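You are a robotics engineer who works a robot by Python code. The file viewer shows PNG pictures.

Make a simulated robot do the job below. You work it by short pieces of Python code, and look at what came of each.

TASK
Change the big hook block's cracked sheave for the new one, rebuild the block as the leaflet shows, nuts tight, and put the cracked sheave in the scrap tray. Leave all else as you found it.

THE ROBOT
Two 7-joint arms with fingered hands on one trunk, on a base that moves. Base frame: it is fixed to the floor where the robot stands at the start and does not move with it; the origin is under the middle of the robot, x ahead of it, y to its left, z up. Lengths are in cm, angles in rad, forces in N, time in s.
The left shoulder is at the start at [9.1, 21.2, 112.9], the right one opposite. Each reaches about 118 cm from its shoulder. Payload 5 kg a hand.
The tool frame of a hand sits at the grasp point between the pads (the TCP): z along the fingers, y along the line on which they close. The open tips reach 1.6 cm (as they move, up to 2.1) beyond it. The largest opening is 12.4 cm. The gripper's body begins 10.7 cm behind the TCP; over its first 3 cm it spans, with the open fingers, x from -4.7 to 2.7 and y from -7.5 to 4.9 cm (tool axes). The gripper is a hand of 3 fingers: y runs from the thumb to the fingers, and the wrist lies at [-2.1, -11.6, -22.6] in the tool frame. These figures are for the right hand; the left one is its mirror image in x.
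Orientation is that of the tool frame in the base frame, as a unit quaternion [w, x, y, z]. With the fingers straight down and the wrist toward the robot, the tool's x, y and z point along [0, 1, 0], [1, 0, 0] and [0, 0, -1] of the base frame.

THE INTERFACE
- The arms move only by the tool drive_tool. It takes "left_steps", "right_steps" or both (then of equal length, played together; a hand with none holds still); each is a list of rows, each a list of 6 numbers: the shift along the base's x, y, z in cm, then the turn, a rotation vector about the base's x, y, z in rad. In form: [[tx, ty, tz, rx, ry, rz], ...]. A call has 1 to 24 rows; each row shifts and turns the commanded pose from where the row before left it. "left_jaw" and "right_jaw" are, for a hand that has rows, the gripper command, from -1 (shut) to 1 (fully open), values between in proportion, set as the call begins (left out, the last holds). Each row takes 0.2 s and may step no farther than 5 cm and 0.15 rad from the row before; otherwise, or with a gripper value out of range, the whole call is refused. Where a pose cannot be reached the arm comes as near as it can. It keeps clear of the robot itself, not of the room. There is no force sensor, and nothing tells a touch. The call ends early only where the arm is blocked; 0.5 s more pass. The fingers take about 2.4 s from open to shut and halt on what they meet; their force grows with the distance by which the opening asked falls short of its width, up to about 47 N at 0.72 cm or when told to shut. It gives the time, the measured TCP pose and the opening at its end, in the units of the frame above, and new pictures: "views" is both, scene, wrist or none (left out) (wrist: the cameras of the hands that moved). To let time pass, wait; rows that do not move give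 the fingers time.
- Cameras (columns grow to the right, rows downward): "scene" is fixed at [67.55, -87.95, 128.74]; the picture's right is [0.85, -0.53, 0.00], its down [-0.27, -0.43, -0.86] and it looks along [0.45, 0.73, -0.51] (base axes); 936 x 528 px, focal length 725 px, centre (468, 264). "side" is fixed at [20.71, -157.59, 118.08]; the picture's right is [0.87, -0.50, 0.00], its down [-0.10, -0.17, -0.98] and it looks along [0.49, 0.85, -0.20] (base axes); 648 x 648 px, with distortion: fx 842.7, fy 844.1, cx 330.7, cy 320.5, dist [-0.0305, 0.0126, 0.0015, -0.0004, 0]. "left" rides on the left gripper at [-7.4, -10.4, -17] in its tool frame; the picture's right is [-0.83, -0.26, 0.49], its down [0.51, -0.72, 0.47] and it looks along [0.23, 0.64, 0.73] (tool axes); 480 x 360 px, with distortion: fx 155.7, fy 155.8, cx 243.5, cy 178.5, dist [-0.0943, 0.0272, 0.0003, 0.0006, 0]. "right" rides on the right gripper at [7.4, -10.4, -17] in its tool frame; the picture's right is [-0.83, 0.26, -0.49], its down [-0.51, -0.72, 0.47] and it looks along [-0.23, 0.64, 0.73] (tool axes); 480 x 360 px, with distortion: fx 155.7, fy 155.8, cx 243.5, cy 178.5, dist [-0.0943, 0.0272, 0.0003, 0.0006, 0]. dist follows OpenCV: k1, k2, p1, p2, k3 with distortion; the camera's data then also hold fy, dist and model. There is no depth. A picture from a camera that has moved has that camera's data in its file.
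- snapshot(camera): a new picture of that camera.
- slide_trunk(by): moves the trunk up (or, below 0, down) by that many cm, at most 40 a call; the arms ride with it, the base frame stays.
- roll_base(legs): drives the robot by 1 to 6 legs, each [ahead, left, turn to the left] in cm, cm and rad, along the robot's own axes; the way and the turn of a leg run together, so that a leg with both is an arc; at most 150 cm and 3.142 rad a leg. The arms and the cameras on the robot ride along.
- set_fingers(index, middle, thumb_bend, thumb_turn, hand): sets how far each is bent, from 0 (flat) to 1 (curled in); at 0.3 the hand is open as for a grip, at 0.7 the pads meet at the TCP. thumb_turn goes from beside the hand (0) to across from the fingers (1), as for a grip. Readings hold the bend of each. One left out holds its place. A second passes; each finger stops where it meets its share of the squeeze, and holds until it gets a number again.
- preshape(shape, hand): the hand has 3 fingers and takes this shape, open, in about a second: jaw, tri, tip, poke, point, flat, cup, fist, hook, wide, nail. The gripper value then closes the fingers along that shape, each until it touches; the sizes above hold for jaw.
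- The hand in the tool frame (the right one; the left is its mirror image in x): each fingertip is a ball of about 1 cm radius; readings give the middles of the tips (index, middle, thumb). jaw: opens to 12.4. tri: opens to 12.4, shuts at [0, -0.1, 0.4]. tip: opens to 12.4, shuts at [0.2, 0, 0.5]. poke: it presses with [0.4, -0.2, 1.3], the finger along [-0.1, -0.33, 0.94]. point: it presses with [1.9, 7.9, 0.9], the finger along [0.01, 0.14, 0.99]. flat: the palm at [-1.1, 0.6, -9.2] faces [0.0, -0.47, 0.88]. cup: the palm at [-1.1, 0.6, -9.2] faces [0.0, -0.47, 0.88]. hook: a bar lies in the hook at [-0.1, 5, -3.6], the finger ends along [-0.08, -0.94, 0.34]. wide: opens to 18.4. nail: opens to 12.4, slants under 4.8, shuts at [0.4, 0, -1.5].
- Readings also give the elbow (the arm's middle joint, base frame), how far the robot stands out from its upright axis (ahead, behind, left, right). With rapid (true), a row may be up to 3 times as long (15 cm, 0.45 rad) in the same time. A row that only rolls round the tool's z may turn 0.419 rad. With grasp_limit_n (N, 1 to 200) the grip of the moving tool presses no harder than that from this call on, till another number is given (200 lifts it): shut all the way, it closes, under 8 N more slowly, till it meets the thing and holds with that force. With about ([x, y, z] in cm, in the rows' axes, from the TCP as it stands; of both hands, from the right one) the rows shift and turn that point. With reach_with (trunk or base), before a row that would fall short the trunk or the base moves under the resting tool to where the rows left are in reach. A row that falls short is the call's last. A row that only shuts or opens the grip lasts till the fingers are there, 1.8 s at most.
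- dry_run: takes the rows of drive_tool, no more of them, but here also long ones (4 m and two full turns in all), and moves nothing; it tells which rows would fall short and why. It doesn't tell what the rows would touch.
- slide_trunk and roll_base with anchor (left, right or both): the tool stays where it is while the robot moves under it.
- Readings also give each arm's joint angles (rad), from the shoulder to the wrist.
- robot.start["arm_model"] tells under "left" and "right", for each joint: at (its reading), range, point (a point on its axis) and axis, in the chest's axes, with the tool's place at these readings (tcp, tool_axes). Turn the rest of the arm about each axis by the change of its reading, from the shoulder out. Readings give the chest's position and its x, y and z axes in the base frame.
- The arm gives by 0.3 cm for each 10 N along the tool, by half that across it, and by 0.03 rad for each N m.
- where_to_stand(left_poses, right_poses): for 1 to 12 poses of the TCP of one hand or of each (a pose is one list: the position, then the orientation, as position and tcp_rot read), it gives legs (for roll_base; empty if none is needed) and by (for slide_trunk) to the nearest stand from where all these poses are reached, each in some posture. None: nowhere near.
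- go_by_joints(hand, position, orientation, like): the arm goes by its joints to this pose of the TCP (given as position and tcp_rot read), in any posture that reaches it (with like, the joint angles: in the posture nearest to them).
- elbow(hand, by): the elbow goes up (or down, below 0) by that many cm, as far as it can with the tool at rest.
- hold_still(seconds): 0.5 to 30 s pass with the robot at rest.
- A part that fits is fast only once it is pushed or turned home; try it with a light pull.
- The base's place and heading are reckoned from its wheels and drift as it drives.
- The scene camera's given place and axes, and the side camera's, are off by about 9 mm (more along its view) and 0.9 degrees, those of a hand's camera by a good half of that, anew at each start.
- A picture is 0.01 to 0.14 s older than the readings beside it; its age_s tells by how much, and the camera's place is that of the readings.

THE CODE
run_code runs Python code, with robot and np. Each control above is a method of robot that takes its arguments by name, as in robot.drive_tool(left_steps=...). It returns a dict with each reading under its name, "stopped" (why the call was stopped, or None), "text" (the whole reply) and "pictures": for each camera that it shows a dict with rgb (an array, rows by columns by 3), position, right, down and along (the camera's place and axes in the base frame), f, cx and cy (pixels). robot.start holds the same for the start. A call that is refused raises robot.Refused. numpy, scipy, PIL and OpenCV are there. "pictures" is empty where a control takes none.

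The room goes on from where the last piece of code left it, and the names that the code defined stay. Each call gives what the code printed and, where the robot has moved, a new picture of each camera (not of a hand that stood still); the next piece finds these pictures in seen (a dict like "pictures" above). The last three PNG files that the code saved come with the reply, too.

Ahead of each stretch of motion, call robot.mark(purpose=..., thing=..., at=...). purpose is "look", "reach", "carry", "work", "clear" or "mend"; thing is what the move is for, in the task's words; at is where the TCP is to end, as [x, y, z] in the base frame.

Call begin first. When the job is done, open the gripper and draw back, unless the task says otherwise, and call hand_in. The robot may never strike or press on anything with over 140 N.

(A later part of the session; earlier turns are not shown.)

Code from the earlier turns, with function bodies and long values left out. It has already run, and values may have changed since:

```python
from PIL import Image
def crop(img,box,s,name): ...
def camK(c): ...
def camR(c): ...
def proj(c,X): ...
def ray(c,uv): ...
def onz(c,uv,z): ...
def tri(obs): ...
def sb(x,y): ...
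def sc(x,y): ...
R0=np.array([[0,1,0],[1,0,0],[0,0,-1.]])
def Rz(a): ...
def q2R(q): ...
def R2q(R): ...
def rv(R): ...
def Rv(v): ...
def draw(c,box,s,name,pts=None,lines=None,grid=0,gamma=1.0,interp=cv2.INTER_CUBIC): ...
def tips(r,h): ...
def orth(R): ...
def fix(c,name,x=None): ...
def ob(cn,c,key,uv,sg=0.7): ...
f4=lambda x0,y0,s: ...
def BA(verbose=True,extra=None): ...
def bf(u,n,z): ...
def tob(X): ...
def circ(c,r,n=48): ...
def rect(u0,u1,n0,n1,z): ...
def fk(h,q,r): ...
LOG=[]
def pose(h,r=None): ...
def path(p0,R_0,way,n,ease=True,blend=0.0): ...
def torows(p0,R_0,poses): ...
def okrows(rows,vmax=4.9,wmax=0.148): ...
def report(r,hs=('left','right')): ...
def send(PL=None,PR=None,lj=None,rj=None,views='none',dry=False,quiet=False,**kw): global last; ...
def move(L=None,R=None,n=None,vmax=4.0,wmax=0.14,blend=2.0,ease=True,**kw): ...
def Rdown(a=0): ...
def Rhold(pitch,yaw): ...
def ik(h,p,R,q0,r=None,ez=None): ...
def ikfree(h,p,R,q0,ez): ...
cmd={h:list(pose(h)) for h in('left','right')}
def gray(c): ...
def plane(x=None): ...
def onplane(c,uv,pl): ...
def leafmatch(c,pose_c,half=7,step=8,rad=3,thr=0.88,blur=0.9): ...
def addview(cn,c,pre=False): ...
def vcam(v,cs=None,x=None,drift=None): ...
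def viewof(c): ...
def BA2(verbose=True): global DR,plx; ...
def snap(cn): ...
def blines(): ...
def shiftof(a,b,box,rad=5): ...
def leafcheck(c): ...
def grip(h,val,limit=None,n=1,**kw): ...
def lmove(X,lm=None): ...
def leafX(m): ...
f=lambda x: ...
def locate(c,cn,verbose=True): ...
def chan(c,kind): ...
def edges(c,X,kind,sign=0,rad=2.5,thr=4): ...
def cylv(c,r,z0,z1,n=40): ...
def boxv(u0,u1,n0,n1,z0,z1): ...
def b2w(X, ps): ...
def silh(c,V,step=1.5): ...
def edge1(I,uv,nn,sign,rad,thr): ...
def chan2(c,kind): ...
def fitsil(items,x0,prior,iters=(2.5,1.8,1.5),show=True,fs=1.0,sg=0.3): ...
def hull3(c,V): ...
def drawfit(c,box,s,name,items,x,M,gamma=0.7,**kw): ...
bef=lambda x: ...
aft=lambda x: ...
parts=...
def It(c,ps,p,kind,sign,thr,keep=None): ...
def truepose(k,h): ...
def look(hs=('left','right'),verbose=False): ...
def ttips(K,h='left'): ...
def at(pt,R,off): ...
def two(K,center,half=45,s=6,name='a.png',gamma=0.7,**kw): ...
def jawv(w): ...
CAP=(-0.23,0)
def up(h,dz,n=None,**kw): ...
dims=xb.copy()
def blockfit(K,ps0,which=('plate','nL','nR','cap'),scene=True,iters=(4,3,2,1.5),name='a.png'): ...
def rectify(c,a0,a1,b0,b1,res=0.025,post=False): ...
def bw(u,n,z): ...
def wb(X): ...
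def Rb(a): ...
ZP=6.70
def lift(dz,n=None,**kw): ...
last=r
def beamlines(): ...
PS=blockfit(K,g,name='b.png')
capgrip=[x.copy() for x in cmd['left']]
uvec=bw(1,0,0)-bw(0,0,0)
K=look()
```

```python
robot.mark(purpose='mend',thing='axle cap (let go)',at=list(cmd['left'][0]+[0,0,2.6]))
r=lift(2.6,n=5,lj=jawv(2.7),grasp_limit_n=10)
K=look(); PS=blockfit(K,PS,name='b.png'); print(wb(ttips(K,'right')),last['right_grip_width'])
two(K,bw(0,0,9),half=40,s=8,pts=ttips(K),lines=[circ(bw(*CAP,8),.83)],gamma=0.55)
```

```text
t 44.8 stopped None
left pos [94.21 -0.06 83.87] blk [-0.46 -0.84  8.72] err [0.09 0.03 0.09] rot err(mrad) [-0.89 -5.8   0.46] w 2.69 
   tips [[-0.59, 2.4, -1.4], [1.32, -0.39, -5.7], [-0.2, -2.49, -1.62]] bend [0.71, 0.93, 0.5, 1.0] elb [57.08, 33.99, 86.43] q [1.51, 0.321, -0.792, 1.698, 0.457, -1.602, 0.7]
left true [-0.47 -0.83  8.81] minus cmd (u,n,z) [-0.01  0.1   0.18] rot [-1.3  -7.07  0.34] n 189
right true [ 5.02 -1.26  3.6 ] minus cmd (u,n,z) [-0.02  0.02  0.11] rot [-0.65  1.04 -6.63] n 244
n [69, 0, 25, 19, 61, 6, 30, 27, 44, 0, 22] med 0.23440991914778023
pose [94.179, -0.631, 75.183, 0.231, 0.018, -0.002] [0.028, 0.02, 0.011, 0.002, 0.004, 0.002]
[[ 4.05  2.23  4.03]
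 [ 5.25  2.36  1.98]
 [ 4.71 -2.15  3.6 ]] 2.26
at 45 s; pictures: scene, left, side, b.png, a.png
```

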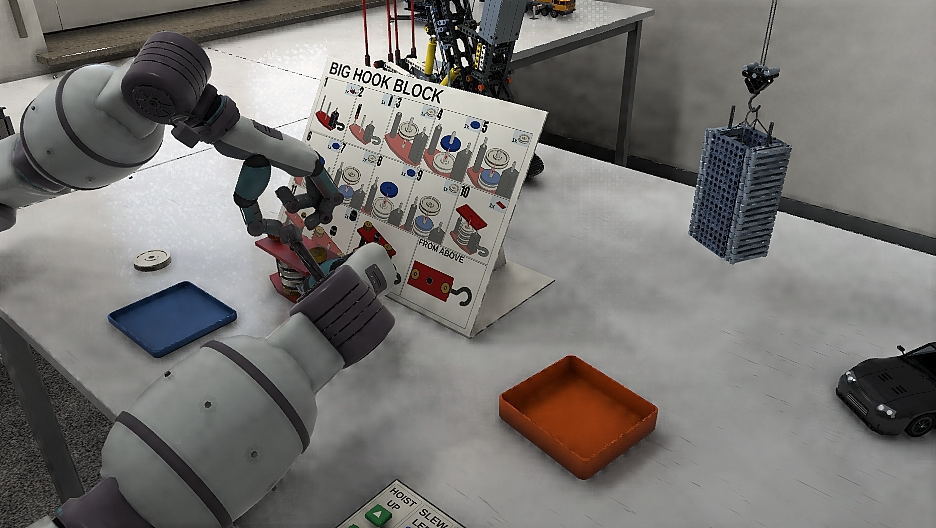

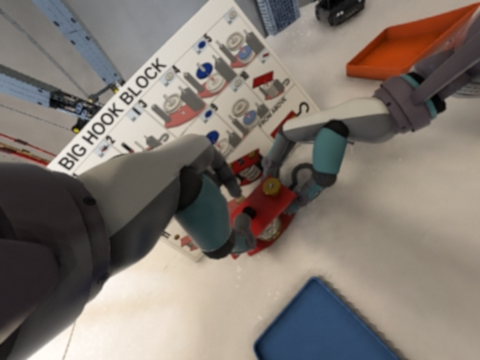

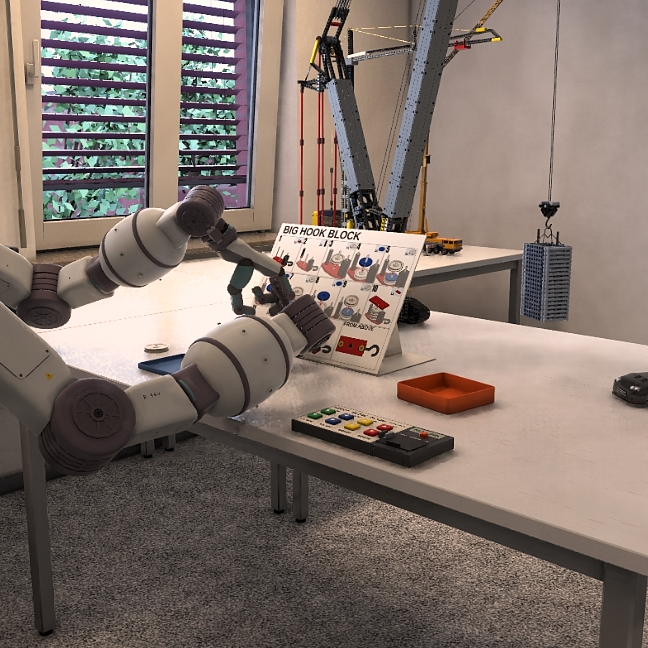

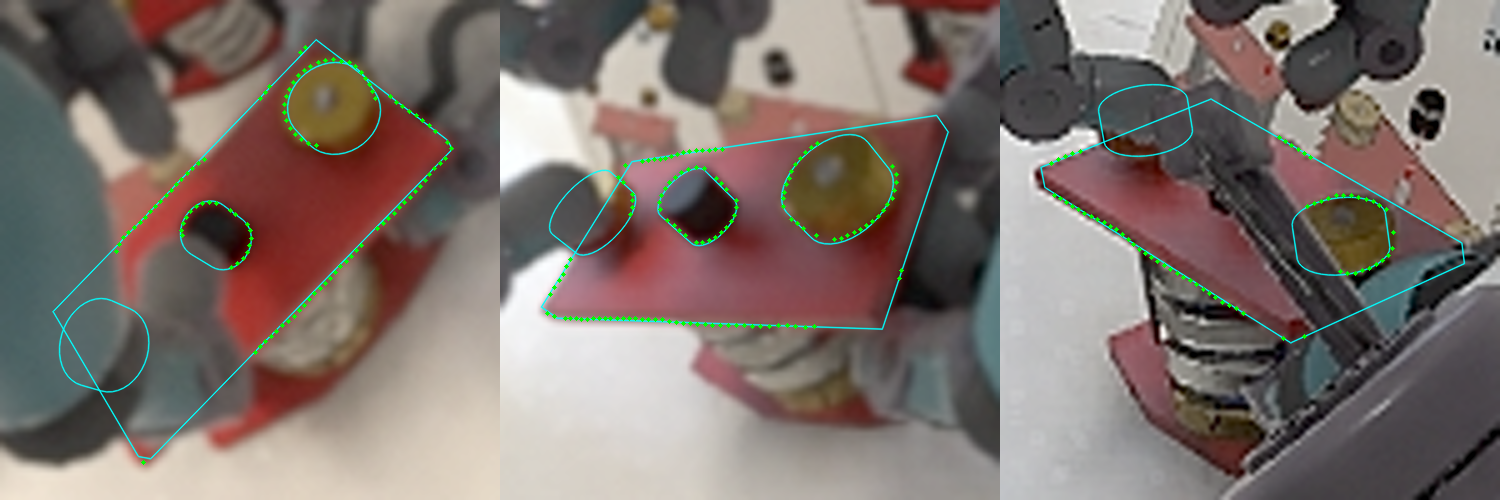

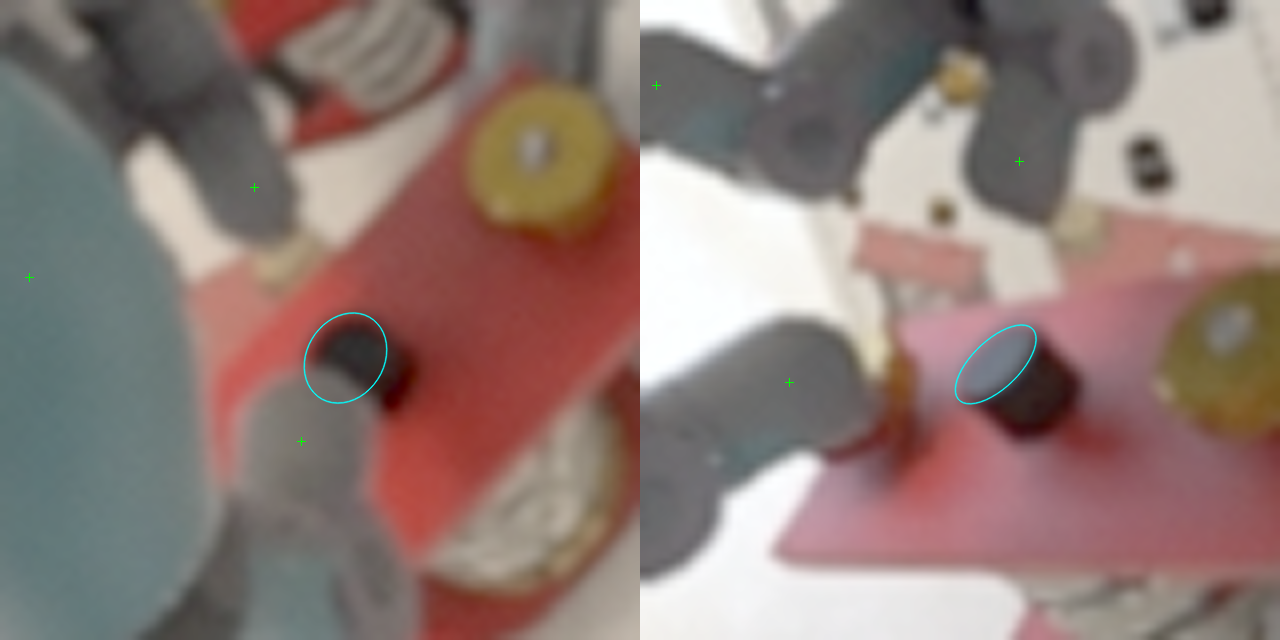

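```python
st1c=dict(last); 
def give(r,h):
    rr=dict(r); rr['chest position']=np.mean([x[0]['chest position'] for x in LOG],0); rr['chest axes']=np.mean([x[0]['chest axes'] for x in LOG],0)
    p,R,_=fk(h,r[h+'_joint angles'],rr); return p
for r_,c_ in LOG:
    print(r_['t'],'L read-cmd',np.array(r_['left_position'])-c_['left'][0],'fk-cmd',give(r_,'left')-c_['left'][0],'| R',np.array(r_['right_position'])-c_['right'][0],give(r_,'right')-c_['right'][0],r_['chest position'][2],r_['left_grip_width'])
```

```text
5.0 L read-cmd [ 0.06 -0.04  0.08] fk-cmd [-0.02 -0.08  0.02] | R [ 0.12 -0.09  0.22] [ 0.06 -0.08  0.07] 113.96 3.62
7.4 L read-cmd [ 0.05 -0.04  0.08] fk-cmd [-0.02  0.04 -0.02] | R [-0.07 -0.08  0.14] [-0.16 -0.09  0.11] 113.95 3.62
9.3 L read-cmd [ 0.06 -0.04  0.08] fk-cmd [-0.02  0.04 -0.02] | R [-0.06 -0.02  0.09] [-0.2   0.02 -0.02] 113.95 3.62
11.2 L read-cmd [-0.06  0.1   0.16] fk-cmd [-0.1   0.17 -0.05] | R [-0.05 -0.02  0.12] [-0.24 -0.02 -0.04] 113.95 2.68
12.3 L read-cmd [0.04 0.06 0.38] fk-cmd [0.02 0.03 0.32] | R [-0.06 -0.03  0.1 ] [-0.29  0.06 -0.12] 113.95 2.69
13.2 L read-cmd [ 0.04 -0.05  0.32] fk-cmd [-0.02  0.01  0.3 ] | R [-0.06 -0.02  0.11] [-0.18  0.   -0.04] 113.95 0.76
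15.3 L read-cmd [-0.05 -0.04  0.01] fk-cmd [-0.06  0.01  0.09] | R [-0.17 -0.13  0.14] [-0.21 -0.11  0.06] 113.95 0.01
19.8 L read-cmd [-0.06  0.02  0.21] fk-cmd [-0.08 -0.07 -0.01] | R [-0.17 -0.13  0.14] [-0.17 -0.11  0.08] 113.95 2.55
20.8 L read-cmd [-0.04 -0.    0.22] fk-cmd [-0.07  0.13  0.19] | R [-0.21 -0.15  0.18] [-0.17 -0.17 -0.03] 113.96 2.62
22.5 L read-cmd [-0.07  0.09  0.54] fk-cmd [-0.02  0.12  0.18] | R [-0.06  0.02  0.2 ] [-0.16 -0.04  0.28] 113.95 0.0
24.0 L read-cmd [-0.22  0.05 -0.03] fk-cmd [-0.24  0.08 -0.15] | R [ 0.08 -0.14  0.28] [ 0.09 -0.29  0.23] 113.95 0.0
26.2 L read-cmd [0.1  0.1  0.09] fk-cmd [0.04 0.2  0.17] | R [-0.2  0.   0.2] [-0.14  0.02  0.09] 113.97 2.06
29.5 L read-cmd [-0.11  0.07  0.05] fk-cmd [-0.08  0.08  0.11] | R [-0.13 -0.07  0.23] [-0.17 -0.05  0.16] 113.97 2.62
31.8 L read-cmd [-0.11  0.08  0.06] fk-cmd [-0.08  0.08  0.11] | R [-0.18 -0.09  0.12] [-0.23 -0.08 -0.07] 113.97 2.57
32.7 L read-cmd [-0.11  0.07  0.07] fk-cmd [-0.08  0.08  0.11] | R [-0.17  0.07 -0.  ] [-0.17  0.03 -0.13] 113.97 2.57
34.0 L read-cmd [-0.09  0.07  0.06] fk-cmd [-0.08  0.08  0.11] | R [-0.05 -0.02 -0.13] [-0.19 -0.03 -0.27] 113.97 2.57
36.2 L read-cmd [-0.06  0.08  0.02] fk-cmd [-0.08  0.08  0.11] | R [-0.01 -0.02 -0.05] [ 0.   -0.02  0.08] 114.03 2.57
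38.3 L read-cmd [-0.06  0.02  0.26] fk-cmd [-0.08  0.03  0.32] | R [-0.02 -0.03 -0.06] [-0.04 -0.01  0.06] 113.98 2.6
40.0 L read-cmd [-0.04 -0.05  0.39] fk-cmd [0.03 0.07 0.55] | R [-0.02 -0.04 -0.09] [-0.02  0.01  0.02] 113.99 0.75
41.5 L read-cmd [ 0.03  0.12 -0.13] fk-cmd [-0.03  0.06 -0.05] | R [-0.04 -0.09  0.15] [ 0.02 -0.15  0.08] 113.98 0.53
42.6 L read-cmd [0.05 0.15 0.81] fk-cmd [0.04 0.15 0.77] | R [-0.04 -0.28 -0.1 ] [-0.04 -0.16 -0.09] 113.9 0.91
43.3 L read-cmd [-0.03  0.17  1.1 ] fk-cmd [-0.01  0.13  0.87] | R [-0.04 -0.31 -0.09] [-0.04 -0.16 -0.09] 113.91 0.48
44.8 L read-cmd [0.09 0.03 0.09] fk-cmd [-0.    0.03  0.29] | R [-0.06 -0.1  -0.  ] [-0.09 -0.1   0.  ] 113.95 2.69
at 45 s; pictures: none, as the robot has not moved
```

```python
RC=Rb(-0.25)@Rv([-0.03,0,0]); NO=np.array([-.42,-0.05,-1.5])
CAP=(-0.17,0)
robot.mark(purpose='mend',thing='axle cap (grip again)',at=list(at(bw(*CAP,ZP+0.75),RC,NO)))
r=move(L=[(at(bw(*CAP,ZP+2.8),RC,NO),RC),(at(bw(*CAP,ZP+0.72),RC,NO),RC)],n=6,blend=0.4)
print(wb(tips(last,'left')))
r=grip('left',-1,limit=45)
K=look(); print(wb(ttips(K)))
two(K,bw(0,0,8),half=40,s=8,pts=ttips(K),lines=[circ(bw(*CAP,8),.83),b2w([[-6,-2.8,6.7],[6.2,-2.8,6.7]],PS)],gamma=0.55)
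```

```text
t 46.4 stopped None
left pos [94.17 -0.02 81.39] blk [-0.51 -0.87  6.24] err [0.03 0.04 0.28] rot err(mrad) [ 3.26 -3.2  -3.17] w 2.71 
   tips [[-0.59, 2.4, -1.4], [1.32, -0.39, -5.7], [-0.2, -2.49, -1.62]] bend [0.71, 0.93, 0.5, 1.0] elb [56.18, 33.55, 85.42] q [1.47, 0.321, -0.822, 1.712, 0.353, -1.588, 0.805]
[[ 0.58  2.37  7.68]
 [-1.99  0.01 11.89]
 [-1.03 -2.27  7.74]]
t 47.9 stopped None
left pos [94.1  -0.06 81.48] blk [-0.49 -0.95  6.33] err [-0.04  0.    0.37] rot err(mrad) [-1.08 -7.4  -0.45] w 0.91 
   tips [[-0.6, 1.53, -1.38], [1.23, -0.43, -5.79], [-0.2, -1.79, -1.5]] bend [0.73, 0.94, 0.5, 1.0] elb [56.11, 34.09, 85.03] q [1.47, 0.323, -0.822, 1.714, 0.353, -1.587, 0.806]
left true [-0.49 -0.79  6.36] minus cmd (u,n,z) [-0.02  0.12  0.4 ] rot [-0.24 -8.67  1.69] n 215
right true [ 5.23 -1.18  3.53] minus cmd (u,n,z) [0.18 0.1  0.04] rot [ 0.25  0.78 -8.9 ] n 250
[[ 0.37  1.61  7.76]
 [-1.93 -0.01 12.09]
 [-0.84 -1.52  7.75]]
at 48 s; pictures: scene, left, side, a.png
```

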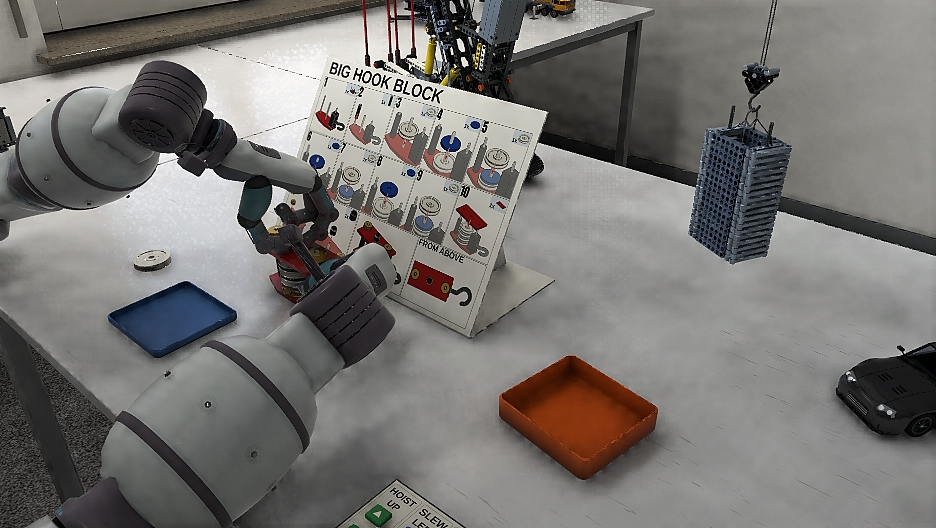

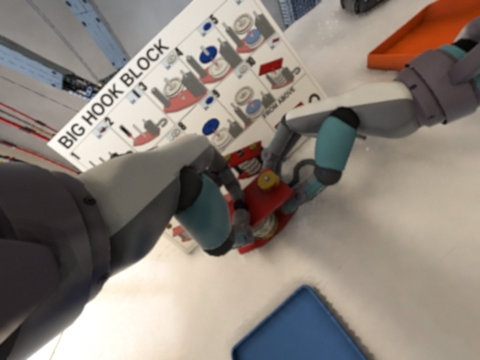

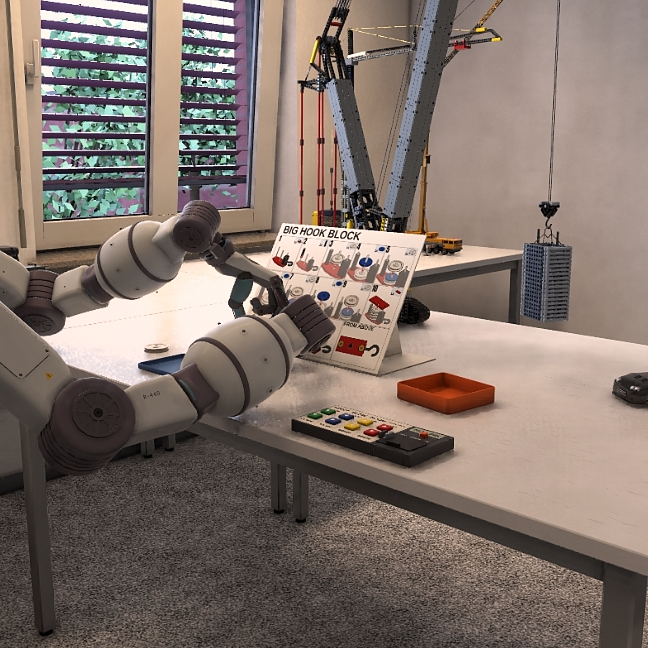

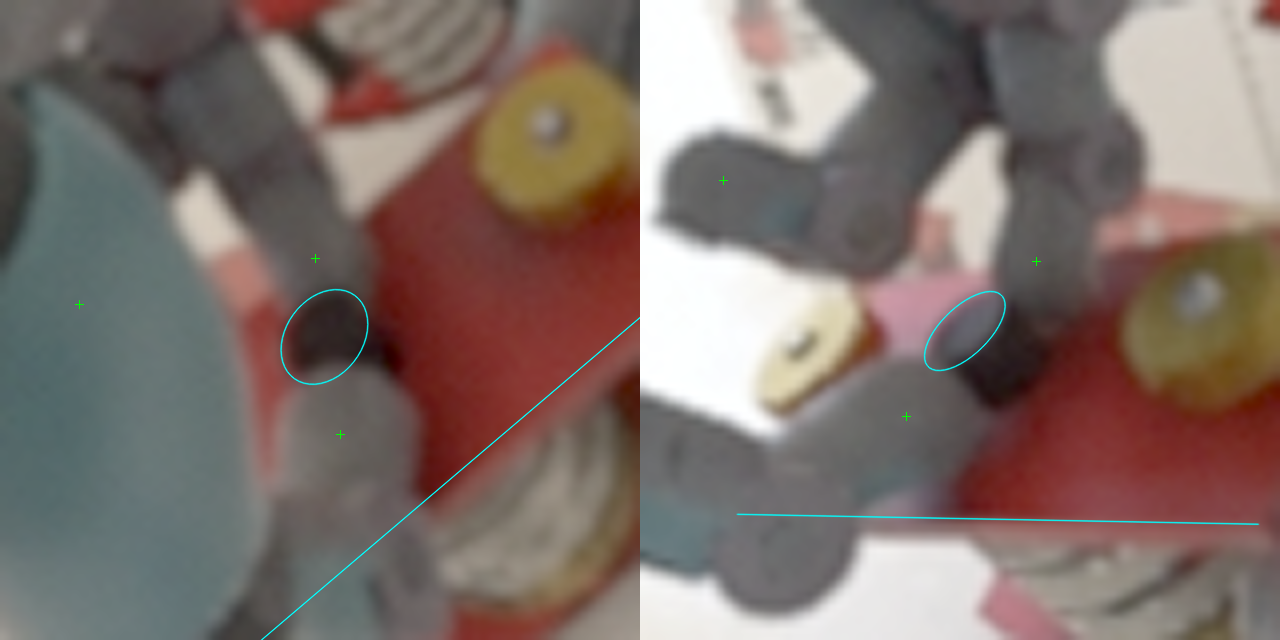

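```python
capgrip=[x.copy() for x in cmd['left']]; Kcap0=K; PScap=PS.copy(); Rhome=[x.copy() for x in cmd['right']]
robot.mark(purpose='work',thing='axle cap (pull off)',at=list(cmd['left'][0]+[0,0,1.4]))
zb=bw(0,0,1)-bw(0,0,0)
r=move(L=[(cmd['left'][0]+1.35*zb,cmd['left'][1])],R=[(cmd['right'][0]-[0,0,0.3],cmd['right'][1])],n=2,ease=False)
K=look(); print(wb(ttips(K)))
two(K,bw(0,0,8),half=40,s=8,pts=ttips(K),lines=[circ(bw(*CAP,8),.83),b2w([[-6,-2.8,6.7],[6.2,-2.8,6.7]],PS)],gamma=0.55)
```

```text
t 49.3 stopped None
left pos [94.12 -0.01 82.8 ] blk [-0.53 -0.91  7.65] err [0.01 0.06 0.34] rot err(mrad) [ 0.28 -8.87  0.98] w 0.18 
   tips [[-0.58, 1.29, -1.25], [1.29, -0.43, -5.65], [-0.2, -1.52, -1.48]] bend [0.73, 0.93, 0.51, 1.0] elb [56.53, 33.96, 85.79] q [1.484, 0.319, -0.813, 1.717, 0.361, -1.607, 0.799]
right pos [95.31 -5.52 78.58] blk [ 5.08 -1.44  3.43] err [-0.14 -0.09  0.24] rot err(mrad) [-0.68  6.01 -5.74] w 2.23 
   tips [[0.89, 2.08, 0.46], [-1.59, 2.09, 0.55], [0.13, -2.27, 0.3]] bend [0.63, 0.63, 0.61, 1.0] elb [47.67, -40.45, 79.62] q [1.232, 0.452, -0.457, 1.398, -1.635, 1.016, -2.836]
left true [-0.51 -0.82  7.76] minus cmd (u,n,z) [-0.03  0.12  0.45] rot [-0.07 -9.27  1.58] n 201
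right true [ 5.15 -1.28  3.47] minus cmd (u,n,z) [0.11 0.01 0.27] rot [-1.26  3.31 -7.45] n 253
[[ 0.28  1.38  9.02]
 [-2.    0.   13.35]
 [-0.78 -1.26  9.14]]
at 49 s; pictures: scene, left, side, a.png
```

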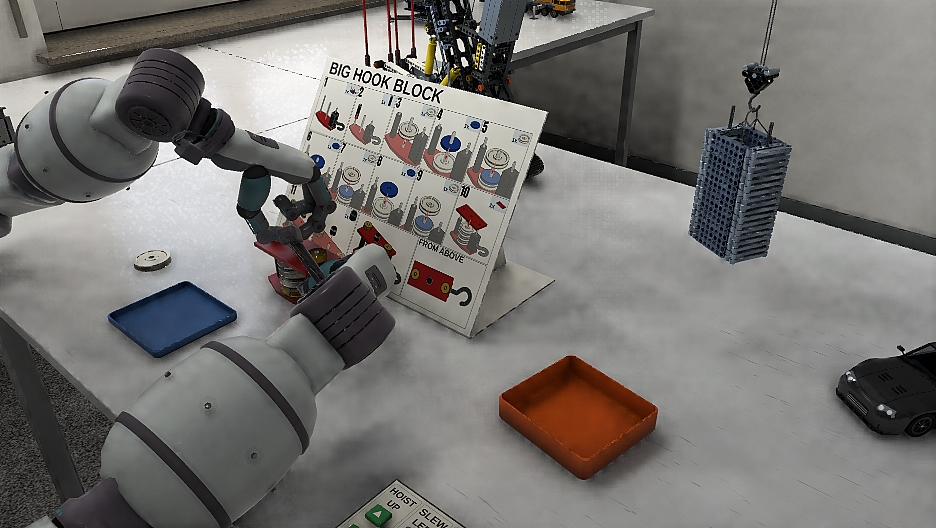

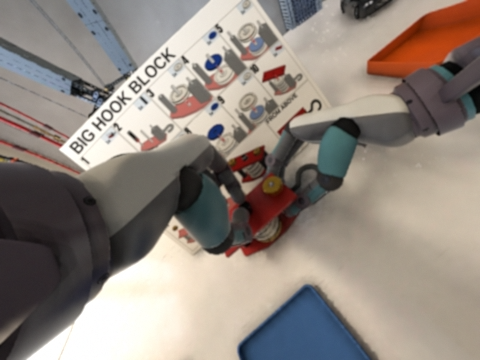

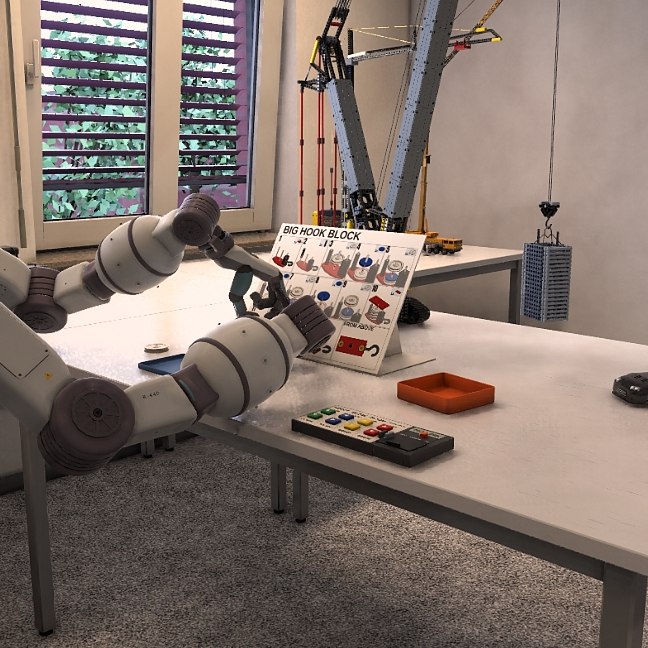

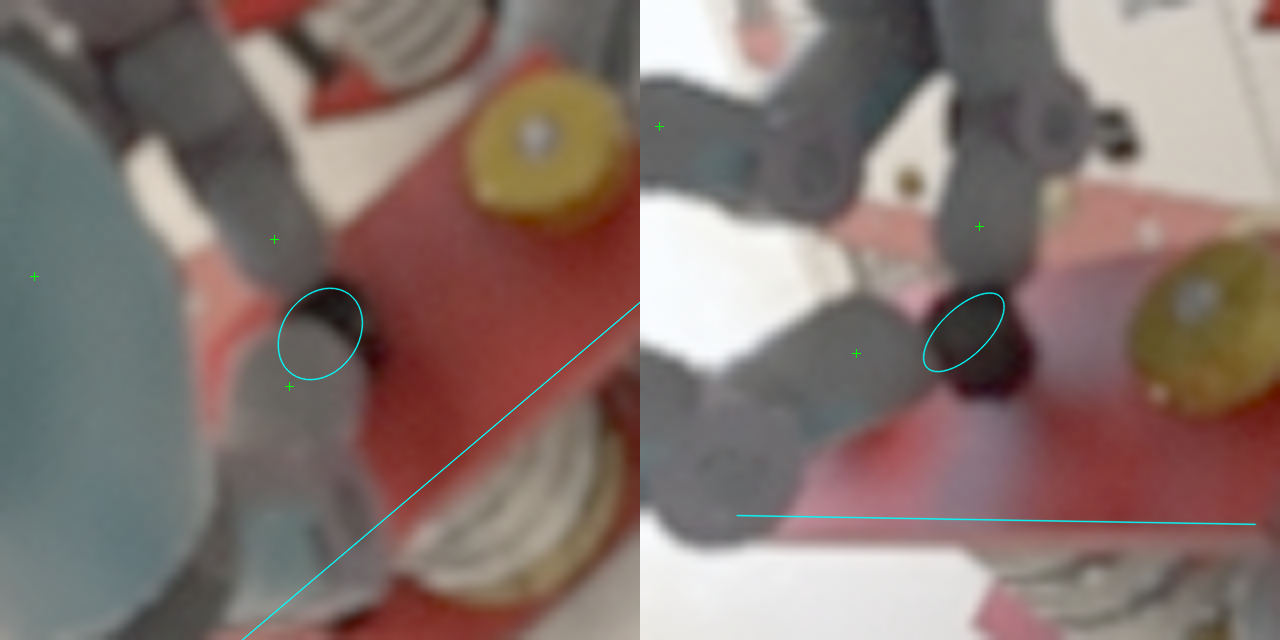

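```python
Kmid=K
robot.mark(purpose='mend',thing='axle cap (let go)',at=list(cmd['left'][0]+[0,0,.6]))
r=move(L=[(cmd['left'][0]+0.6*zb,cmd['left'][1])],R=[tuple(Rhome)],n=4,lj=jawv(2.7))
K=look(); PS=blockfit(K,PS,which=('plate','nR'),name='b.png')
ln=[circ(bw(*CAP,8),.83),circ(bw(*CAP,6.7),.83)]
a=two(Kmid,bw(0,0,7.5),half=22,s=14,gamma=0.5,name=None); b=two(K,bw(0,0,7.5),half=22,s=14,lines=ln,gamma=0.5,name=None)
Image.fromarray(np.vstack([a,b])).save('a.png')
```

```text
t 50.9 stopped None
left pos [94.1  -0.04 83.24] blk [-0.51 -0.94  8.09] err [-0.    0.03  0.18] rot err(mrad) [ 3.21 -6.06 -1.78] w 2.55 
   tips [[-0.6, 2.26, -1.55], [1.3, -0.26, -5.62], [-0.37, -2.35, -1.69]] bend [0.72, 0.92, 0.5, 1.0] elb [56.79, 33.39, 85.53] q [1.487, 0.318, -0.812, 1.721, 0.365, -1.616, 0.798]
right pos [95.36 -5.37 78.55] blk [ 4.95 -1.34  3.4 ] err [-0.09  0.06 -0.09] rot err(mrad) [-0.68  6.01 -5.74] w 2.26 
   tips [[0.89, 2.08, 0.46], [-1.59, 2.09, 0.55], [0.13, -2.27, 0.3]] bend [0.63, 0.62, 0.61, 1.0] elb [47.62, -40.58, 79.86] q [1.232, 0.454, -0.459, 1.403, -1.639, 1.014, -2.829]
left true [-0.59 -0.97  8.03] minus cmd (u,n,z) [-0.11 -0.02  0.12] rot [ 3.09 -5.39 -1.07] n 198
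right true [ 4.99 -1.19  3.57] minus cmd (u,n,z) [-0.05  0.09  0.07] rot [-0.85  3.04 -5.72] n 249
n [38, 21, 45, 25, 37, 16] med 0.22246527905783056
pose [94.313, -0.812, 75.029, 0.228, 0.028, -0.027] [0.044, 0.036, 0.019, 0.004, 0.005, 0.004]
at 51 s; pictures: scene, left, side, b.png, a.png
```

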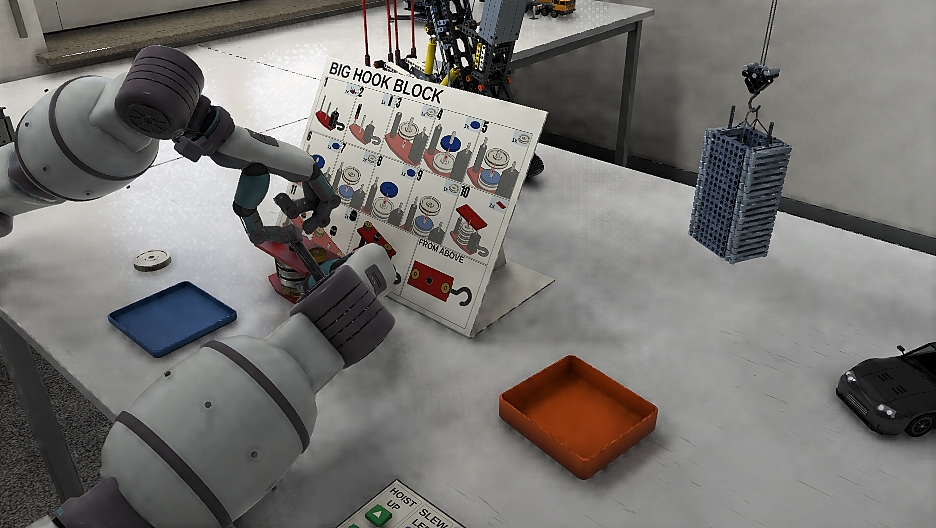

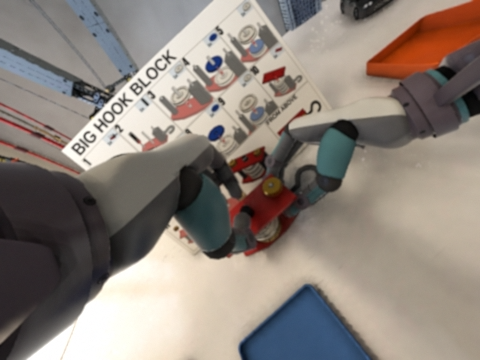

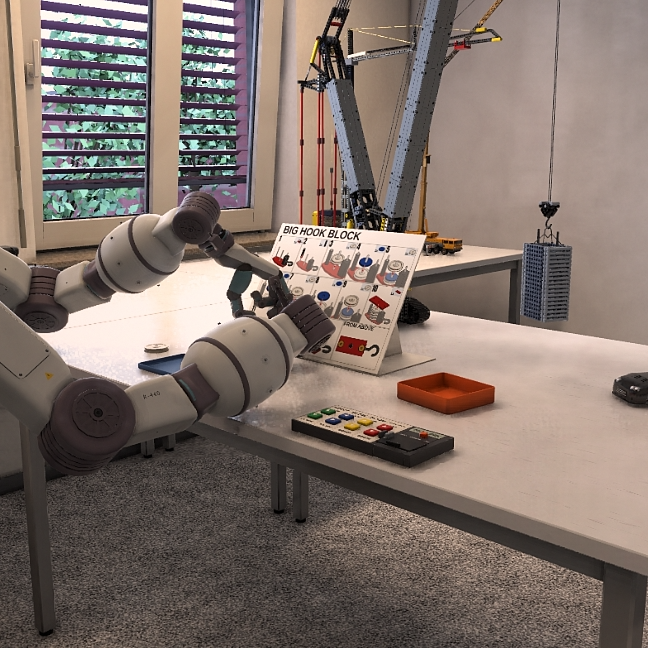

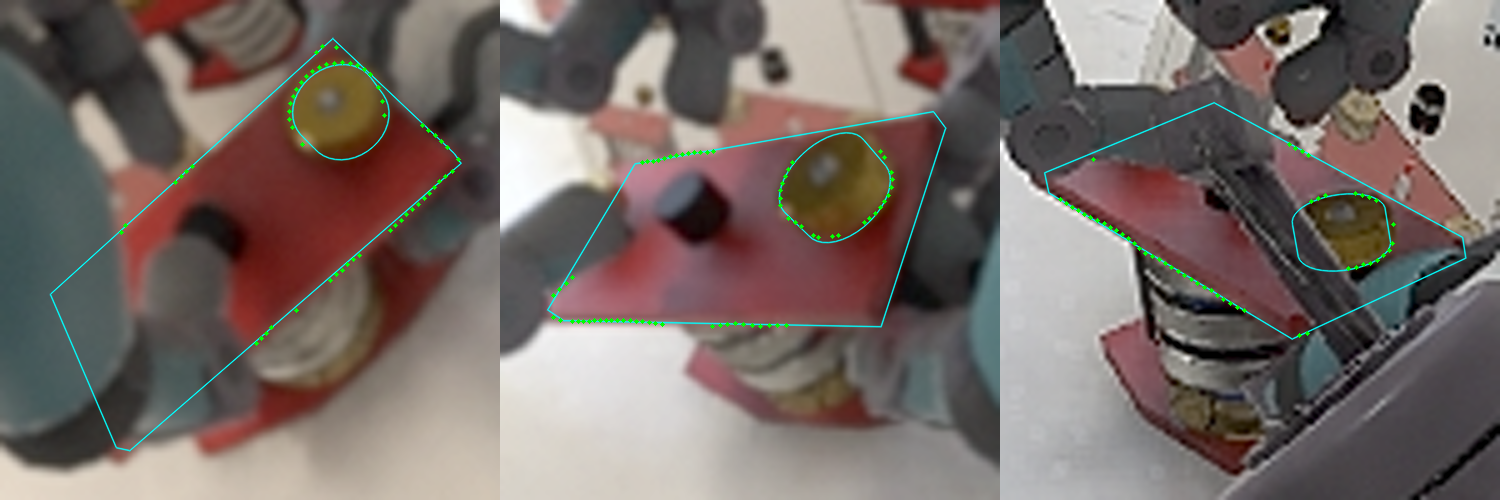

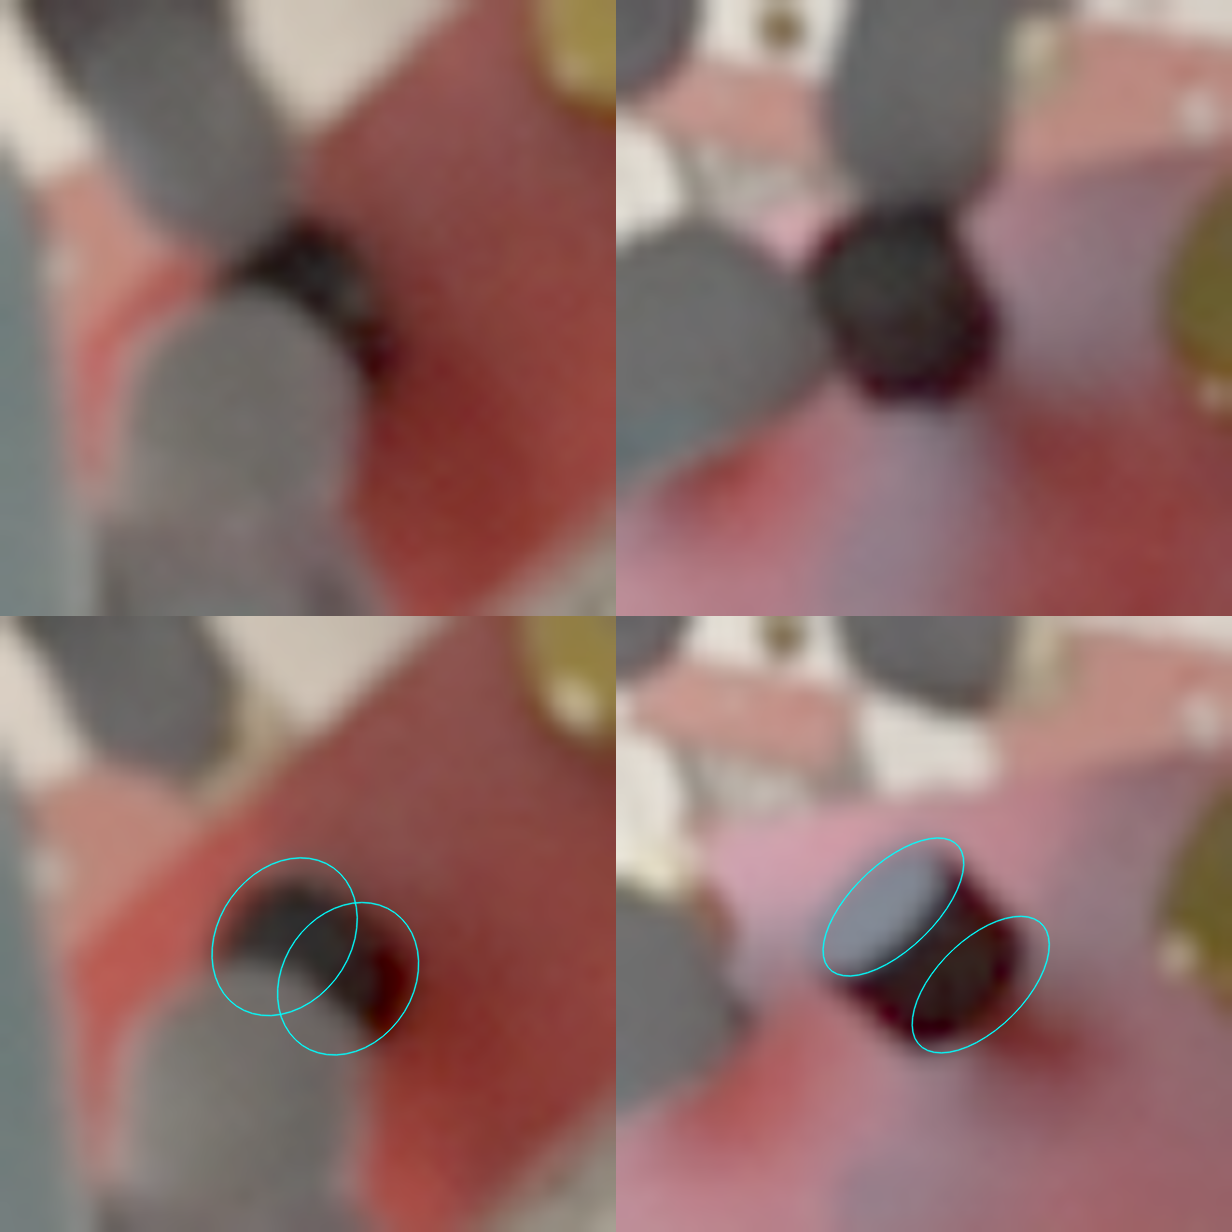

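```python
def capfit(K,ps0,name='a.png',sig=(.1,.1,.03,.02,.01,.004)):
    cams=[K[h] for h in K]; cs=fix(snap('scene'),'scene'); cams.append(cs); items=[]
    for c in cams:
        for p in('plate','nR','nL'):
            kind,sign,thr={'plate':('red',-1,12),'nL':('yel',-1,7),'nR':('yel',-1,7)}[p]
            items.append((c,(lambda x,p=p:b2w(parts[p](dims),x[:6])),kind,sign,thr,None))
        if c is not cs: items.append((c,(lambda x:b2w(cylv((x[6],x[7]),dims[18],6.70+x[8],7.98+x[8]),x[:6])),'R',1,15,None))
    x,sd,M=fitsil(items,np.r_[ps0,-.23,0,0],np.r_[sig,.3,.3,.5],iters=(3,2,1.5))
    ims=[]
    for c in cams:
        u,v=proj(c,b2w([0,0,6],x[:6]))[0].astype(int); ims.append(drawfit(c,(u-40,v-40,u+40,v+40),6,None,items,x,M))
    Image.fromarray(np.hstack(ims)).save(name); print(np.round(x,3).tolist(),np.round(sd,3).tolist()); return x
x=capfit(K,np.r_[PScap[:2],75.16,PScap[3],0.005,0])
box=(175,170,245,230)
Image.fromarray(np.hstack([draw(k['right'],box,7,None,gamma=.6,grid=10) for k in(Kcap0,Kmid,K)])).save('b.png')
```

```text
n [41, 22, 0, 13, 45, 27, 2, 24, 36, 15, 0] med 0.2208429796013364
[94.254, -0.744, 75.057, 0.235, 0.025, -0.019, -0.246, -0.098, 0.1] [0.038, 0.033, 0.017, 0.003, 0.005, 0.003, 0.04, 0.029, 0.036]
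at 51 s; pictures: a.png, b.png
```

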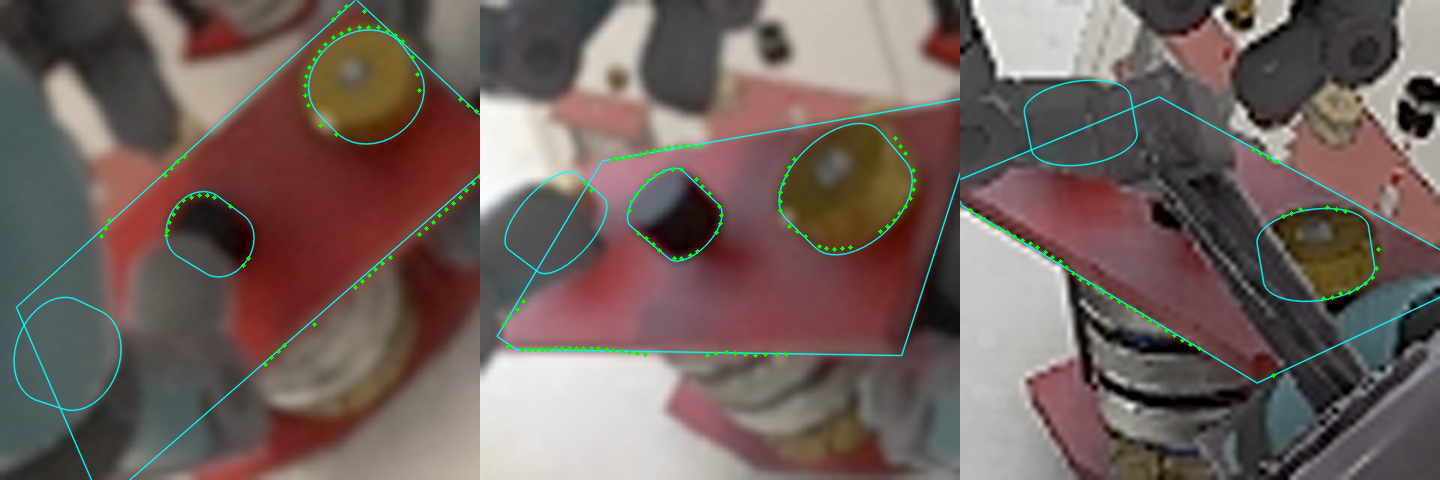

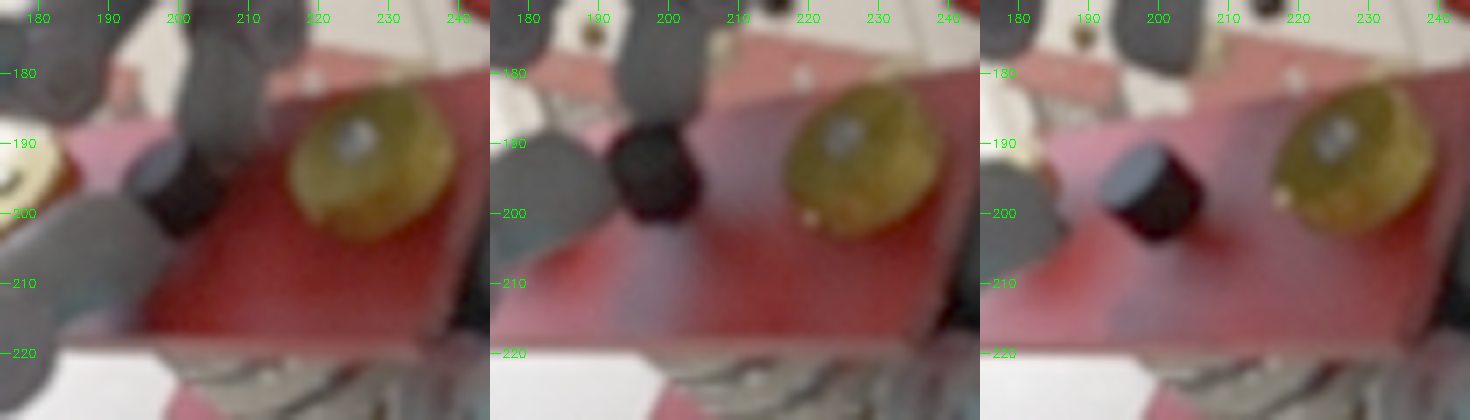

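```python
capw=b2w([x[6],x[7],7.4],x[:6])[0]; print(capw, b2w([-.17,0,7.4],PScap)[0])
PS=PScap.copy(); PS[4]=0.012
capxy=np.r_[(capw[:2]+b2w([-.17,0,7.4],PScap)[0][:2])/2,0]
RC=Rz(PS[3]-0.25)@R0@Rv([-0.03,0,0])
gz=75.17+ZP+0.85
robot.mark(purpose='reach',thing='axle cap',at=list(at(capxy+[0,0,gz],RC,NO)))
r=move(L=[(at(capxy+[0,0,gz],RC,NO),RC)],n=4)
r=grip('left',-1,limit=7)
Kc1=look(); print(wb(ttips(Kc1))); capgrip=[x.copy() for x in cmd['left']]
robot.mark(purpose='carry',thing='axle cap',at=list(cmd['left'][0]+[0,0,2]))
r=up('left',2.0,n=6)
K=look(); print(wb(ttips(K)))
a=two(Kc1,bw(0,0,8),half=30,s=10,gamma=0.55,name=None); b=two(K,bw(0,0,8),half=30,s=10,gamma=0.55,name=None,pts=ttips(K))
Image.fromarray(np.vstack([a,b])).save('a.png')
```

```text
[93.89 -0.43 82.45] [94.01 -0.48 82.58]
t 52.2 stopped None
left pos [93.99  0.06 81.32] blk [-0.64 -1.01  6.17] err [-0.06  0.1   0.1 ] rot err(mrad) [ 1.69 -2.55 -0.43] w 2.59 
   tips [[-0.6, 2.26, -1.55], [1.32, -0.41, -5.66], [-0.37, -2.35, -1.69]] bend [0.72, 0.93, 0.5, 1.0] elb [56.09, 33.66, 85.18] q [1.47, 0.316, -0.81, 1.703, 0.368, -1.604, 0.794]
t 53.9 stopped None
left pos [94.04  0.1  81.54] blk [-0.66 -0.96  6.39] err [-0.01  0.14  0.32] rot err(mrad) [ 0.26 -3.95 -0.46] w 0.77 
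   tips [[-0.6, 1.59, -1.24], [1.4, -0.53, -5.84], [-0.22, -1.8, -1.47]] bend [0.73, 0.94, 0.5, 1.0] elb [56.09, 33.66, 85.18] q [1.471, 0.316, -0.81, 1.705, 0.367, -1.602, 0.794]
left true [-0.66 -0.87  6.44] minus cmd (u,n,z) [-0.13  0.11  0.36] rot [ 1.43 -4.01 -0.56] n 227
right true [ 5.02 -1.17  3.55] minus cmd (u,n,z) [-0.02  0.11  0.06] rot [ 0.08  4.18 -5.16] n 245
[[ 0.23  1.56  7.68]
 [-2.25 -0.1  12.23]
 [-0.98 -1.64  7.83]]
t 55.3 stopped None
left pos [94.12 -0.03 83.35] blk [-0.51 -0.92  8.2 ] err [0.07 0.01 0.13] rot err(mrad) [ 1.69 -2.55 -0.43] w 0.29 
   tips [[-0.61, 1.44, -1.09], [1.34, -0.38, -5.72], [-0.16, -1.74, -1.44]] bend [0.73, 0.93, 0.5, 1.0] elb [57.05, 33.32, 86.06] q [1.491, 0.311, -0.798, 1.71, 0.38, -1.632, 0.787]
left true [-0.57 -0.87  8.24] minus cmd (u,n,z) [-0.05  0.12  0.16] rot [ 0.66 -3.15  0.58] n 198
right true [ 5.02 -1.17  3.61] minus cmd (u,n,z) [-0.02  0.11  0.12] rot [ 2.61  0.32 -5.78] n 251
[[ 0.29  1.44  9.32]
 [-2.07  0.07 13.91]
 [-0.93 -1.53  9.61]]
at 55 s; pictures: scene, left, side, a.png
```

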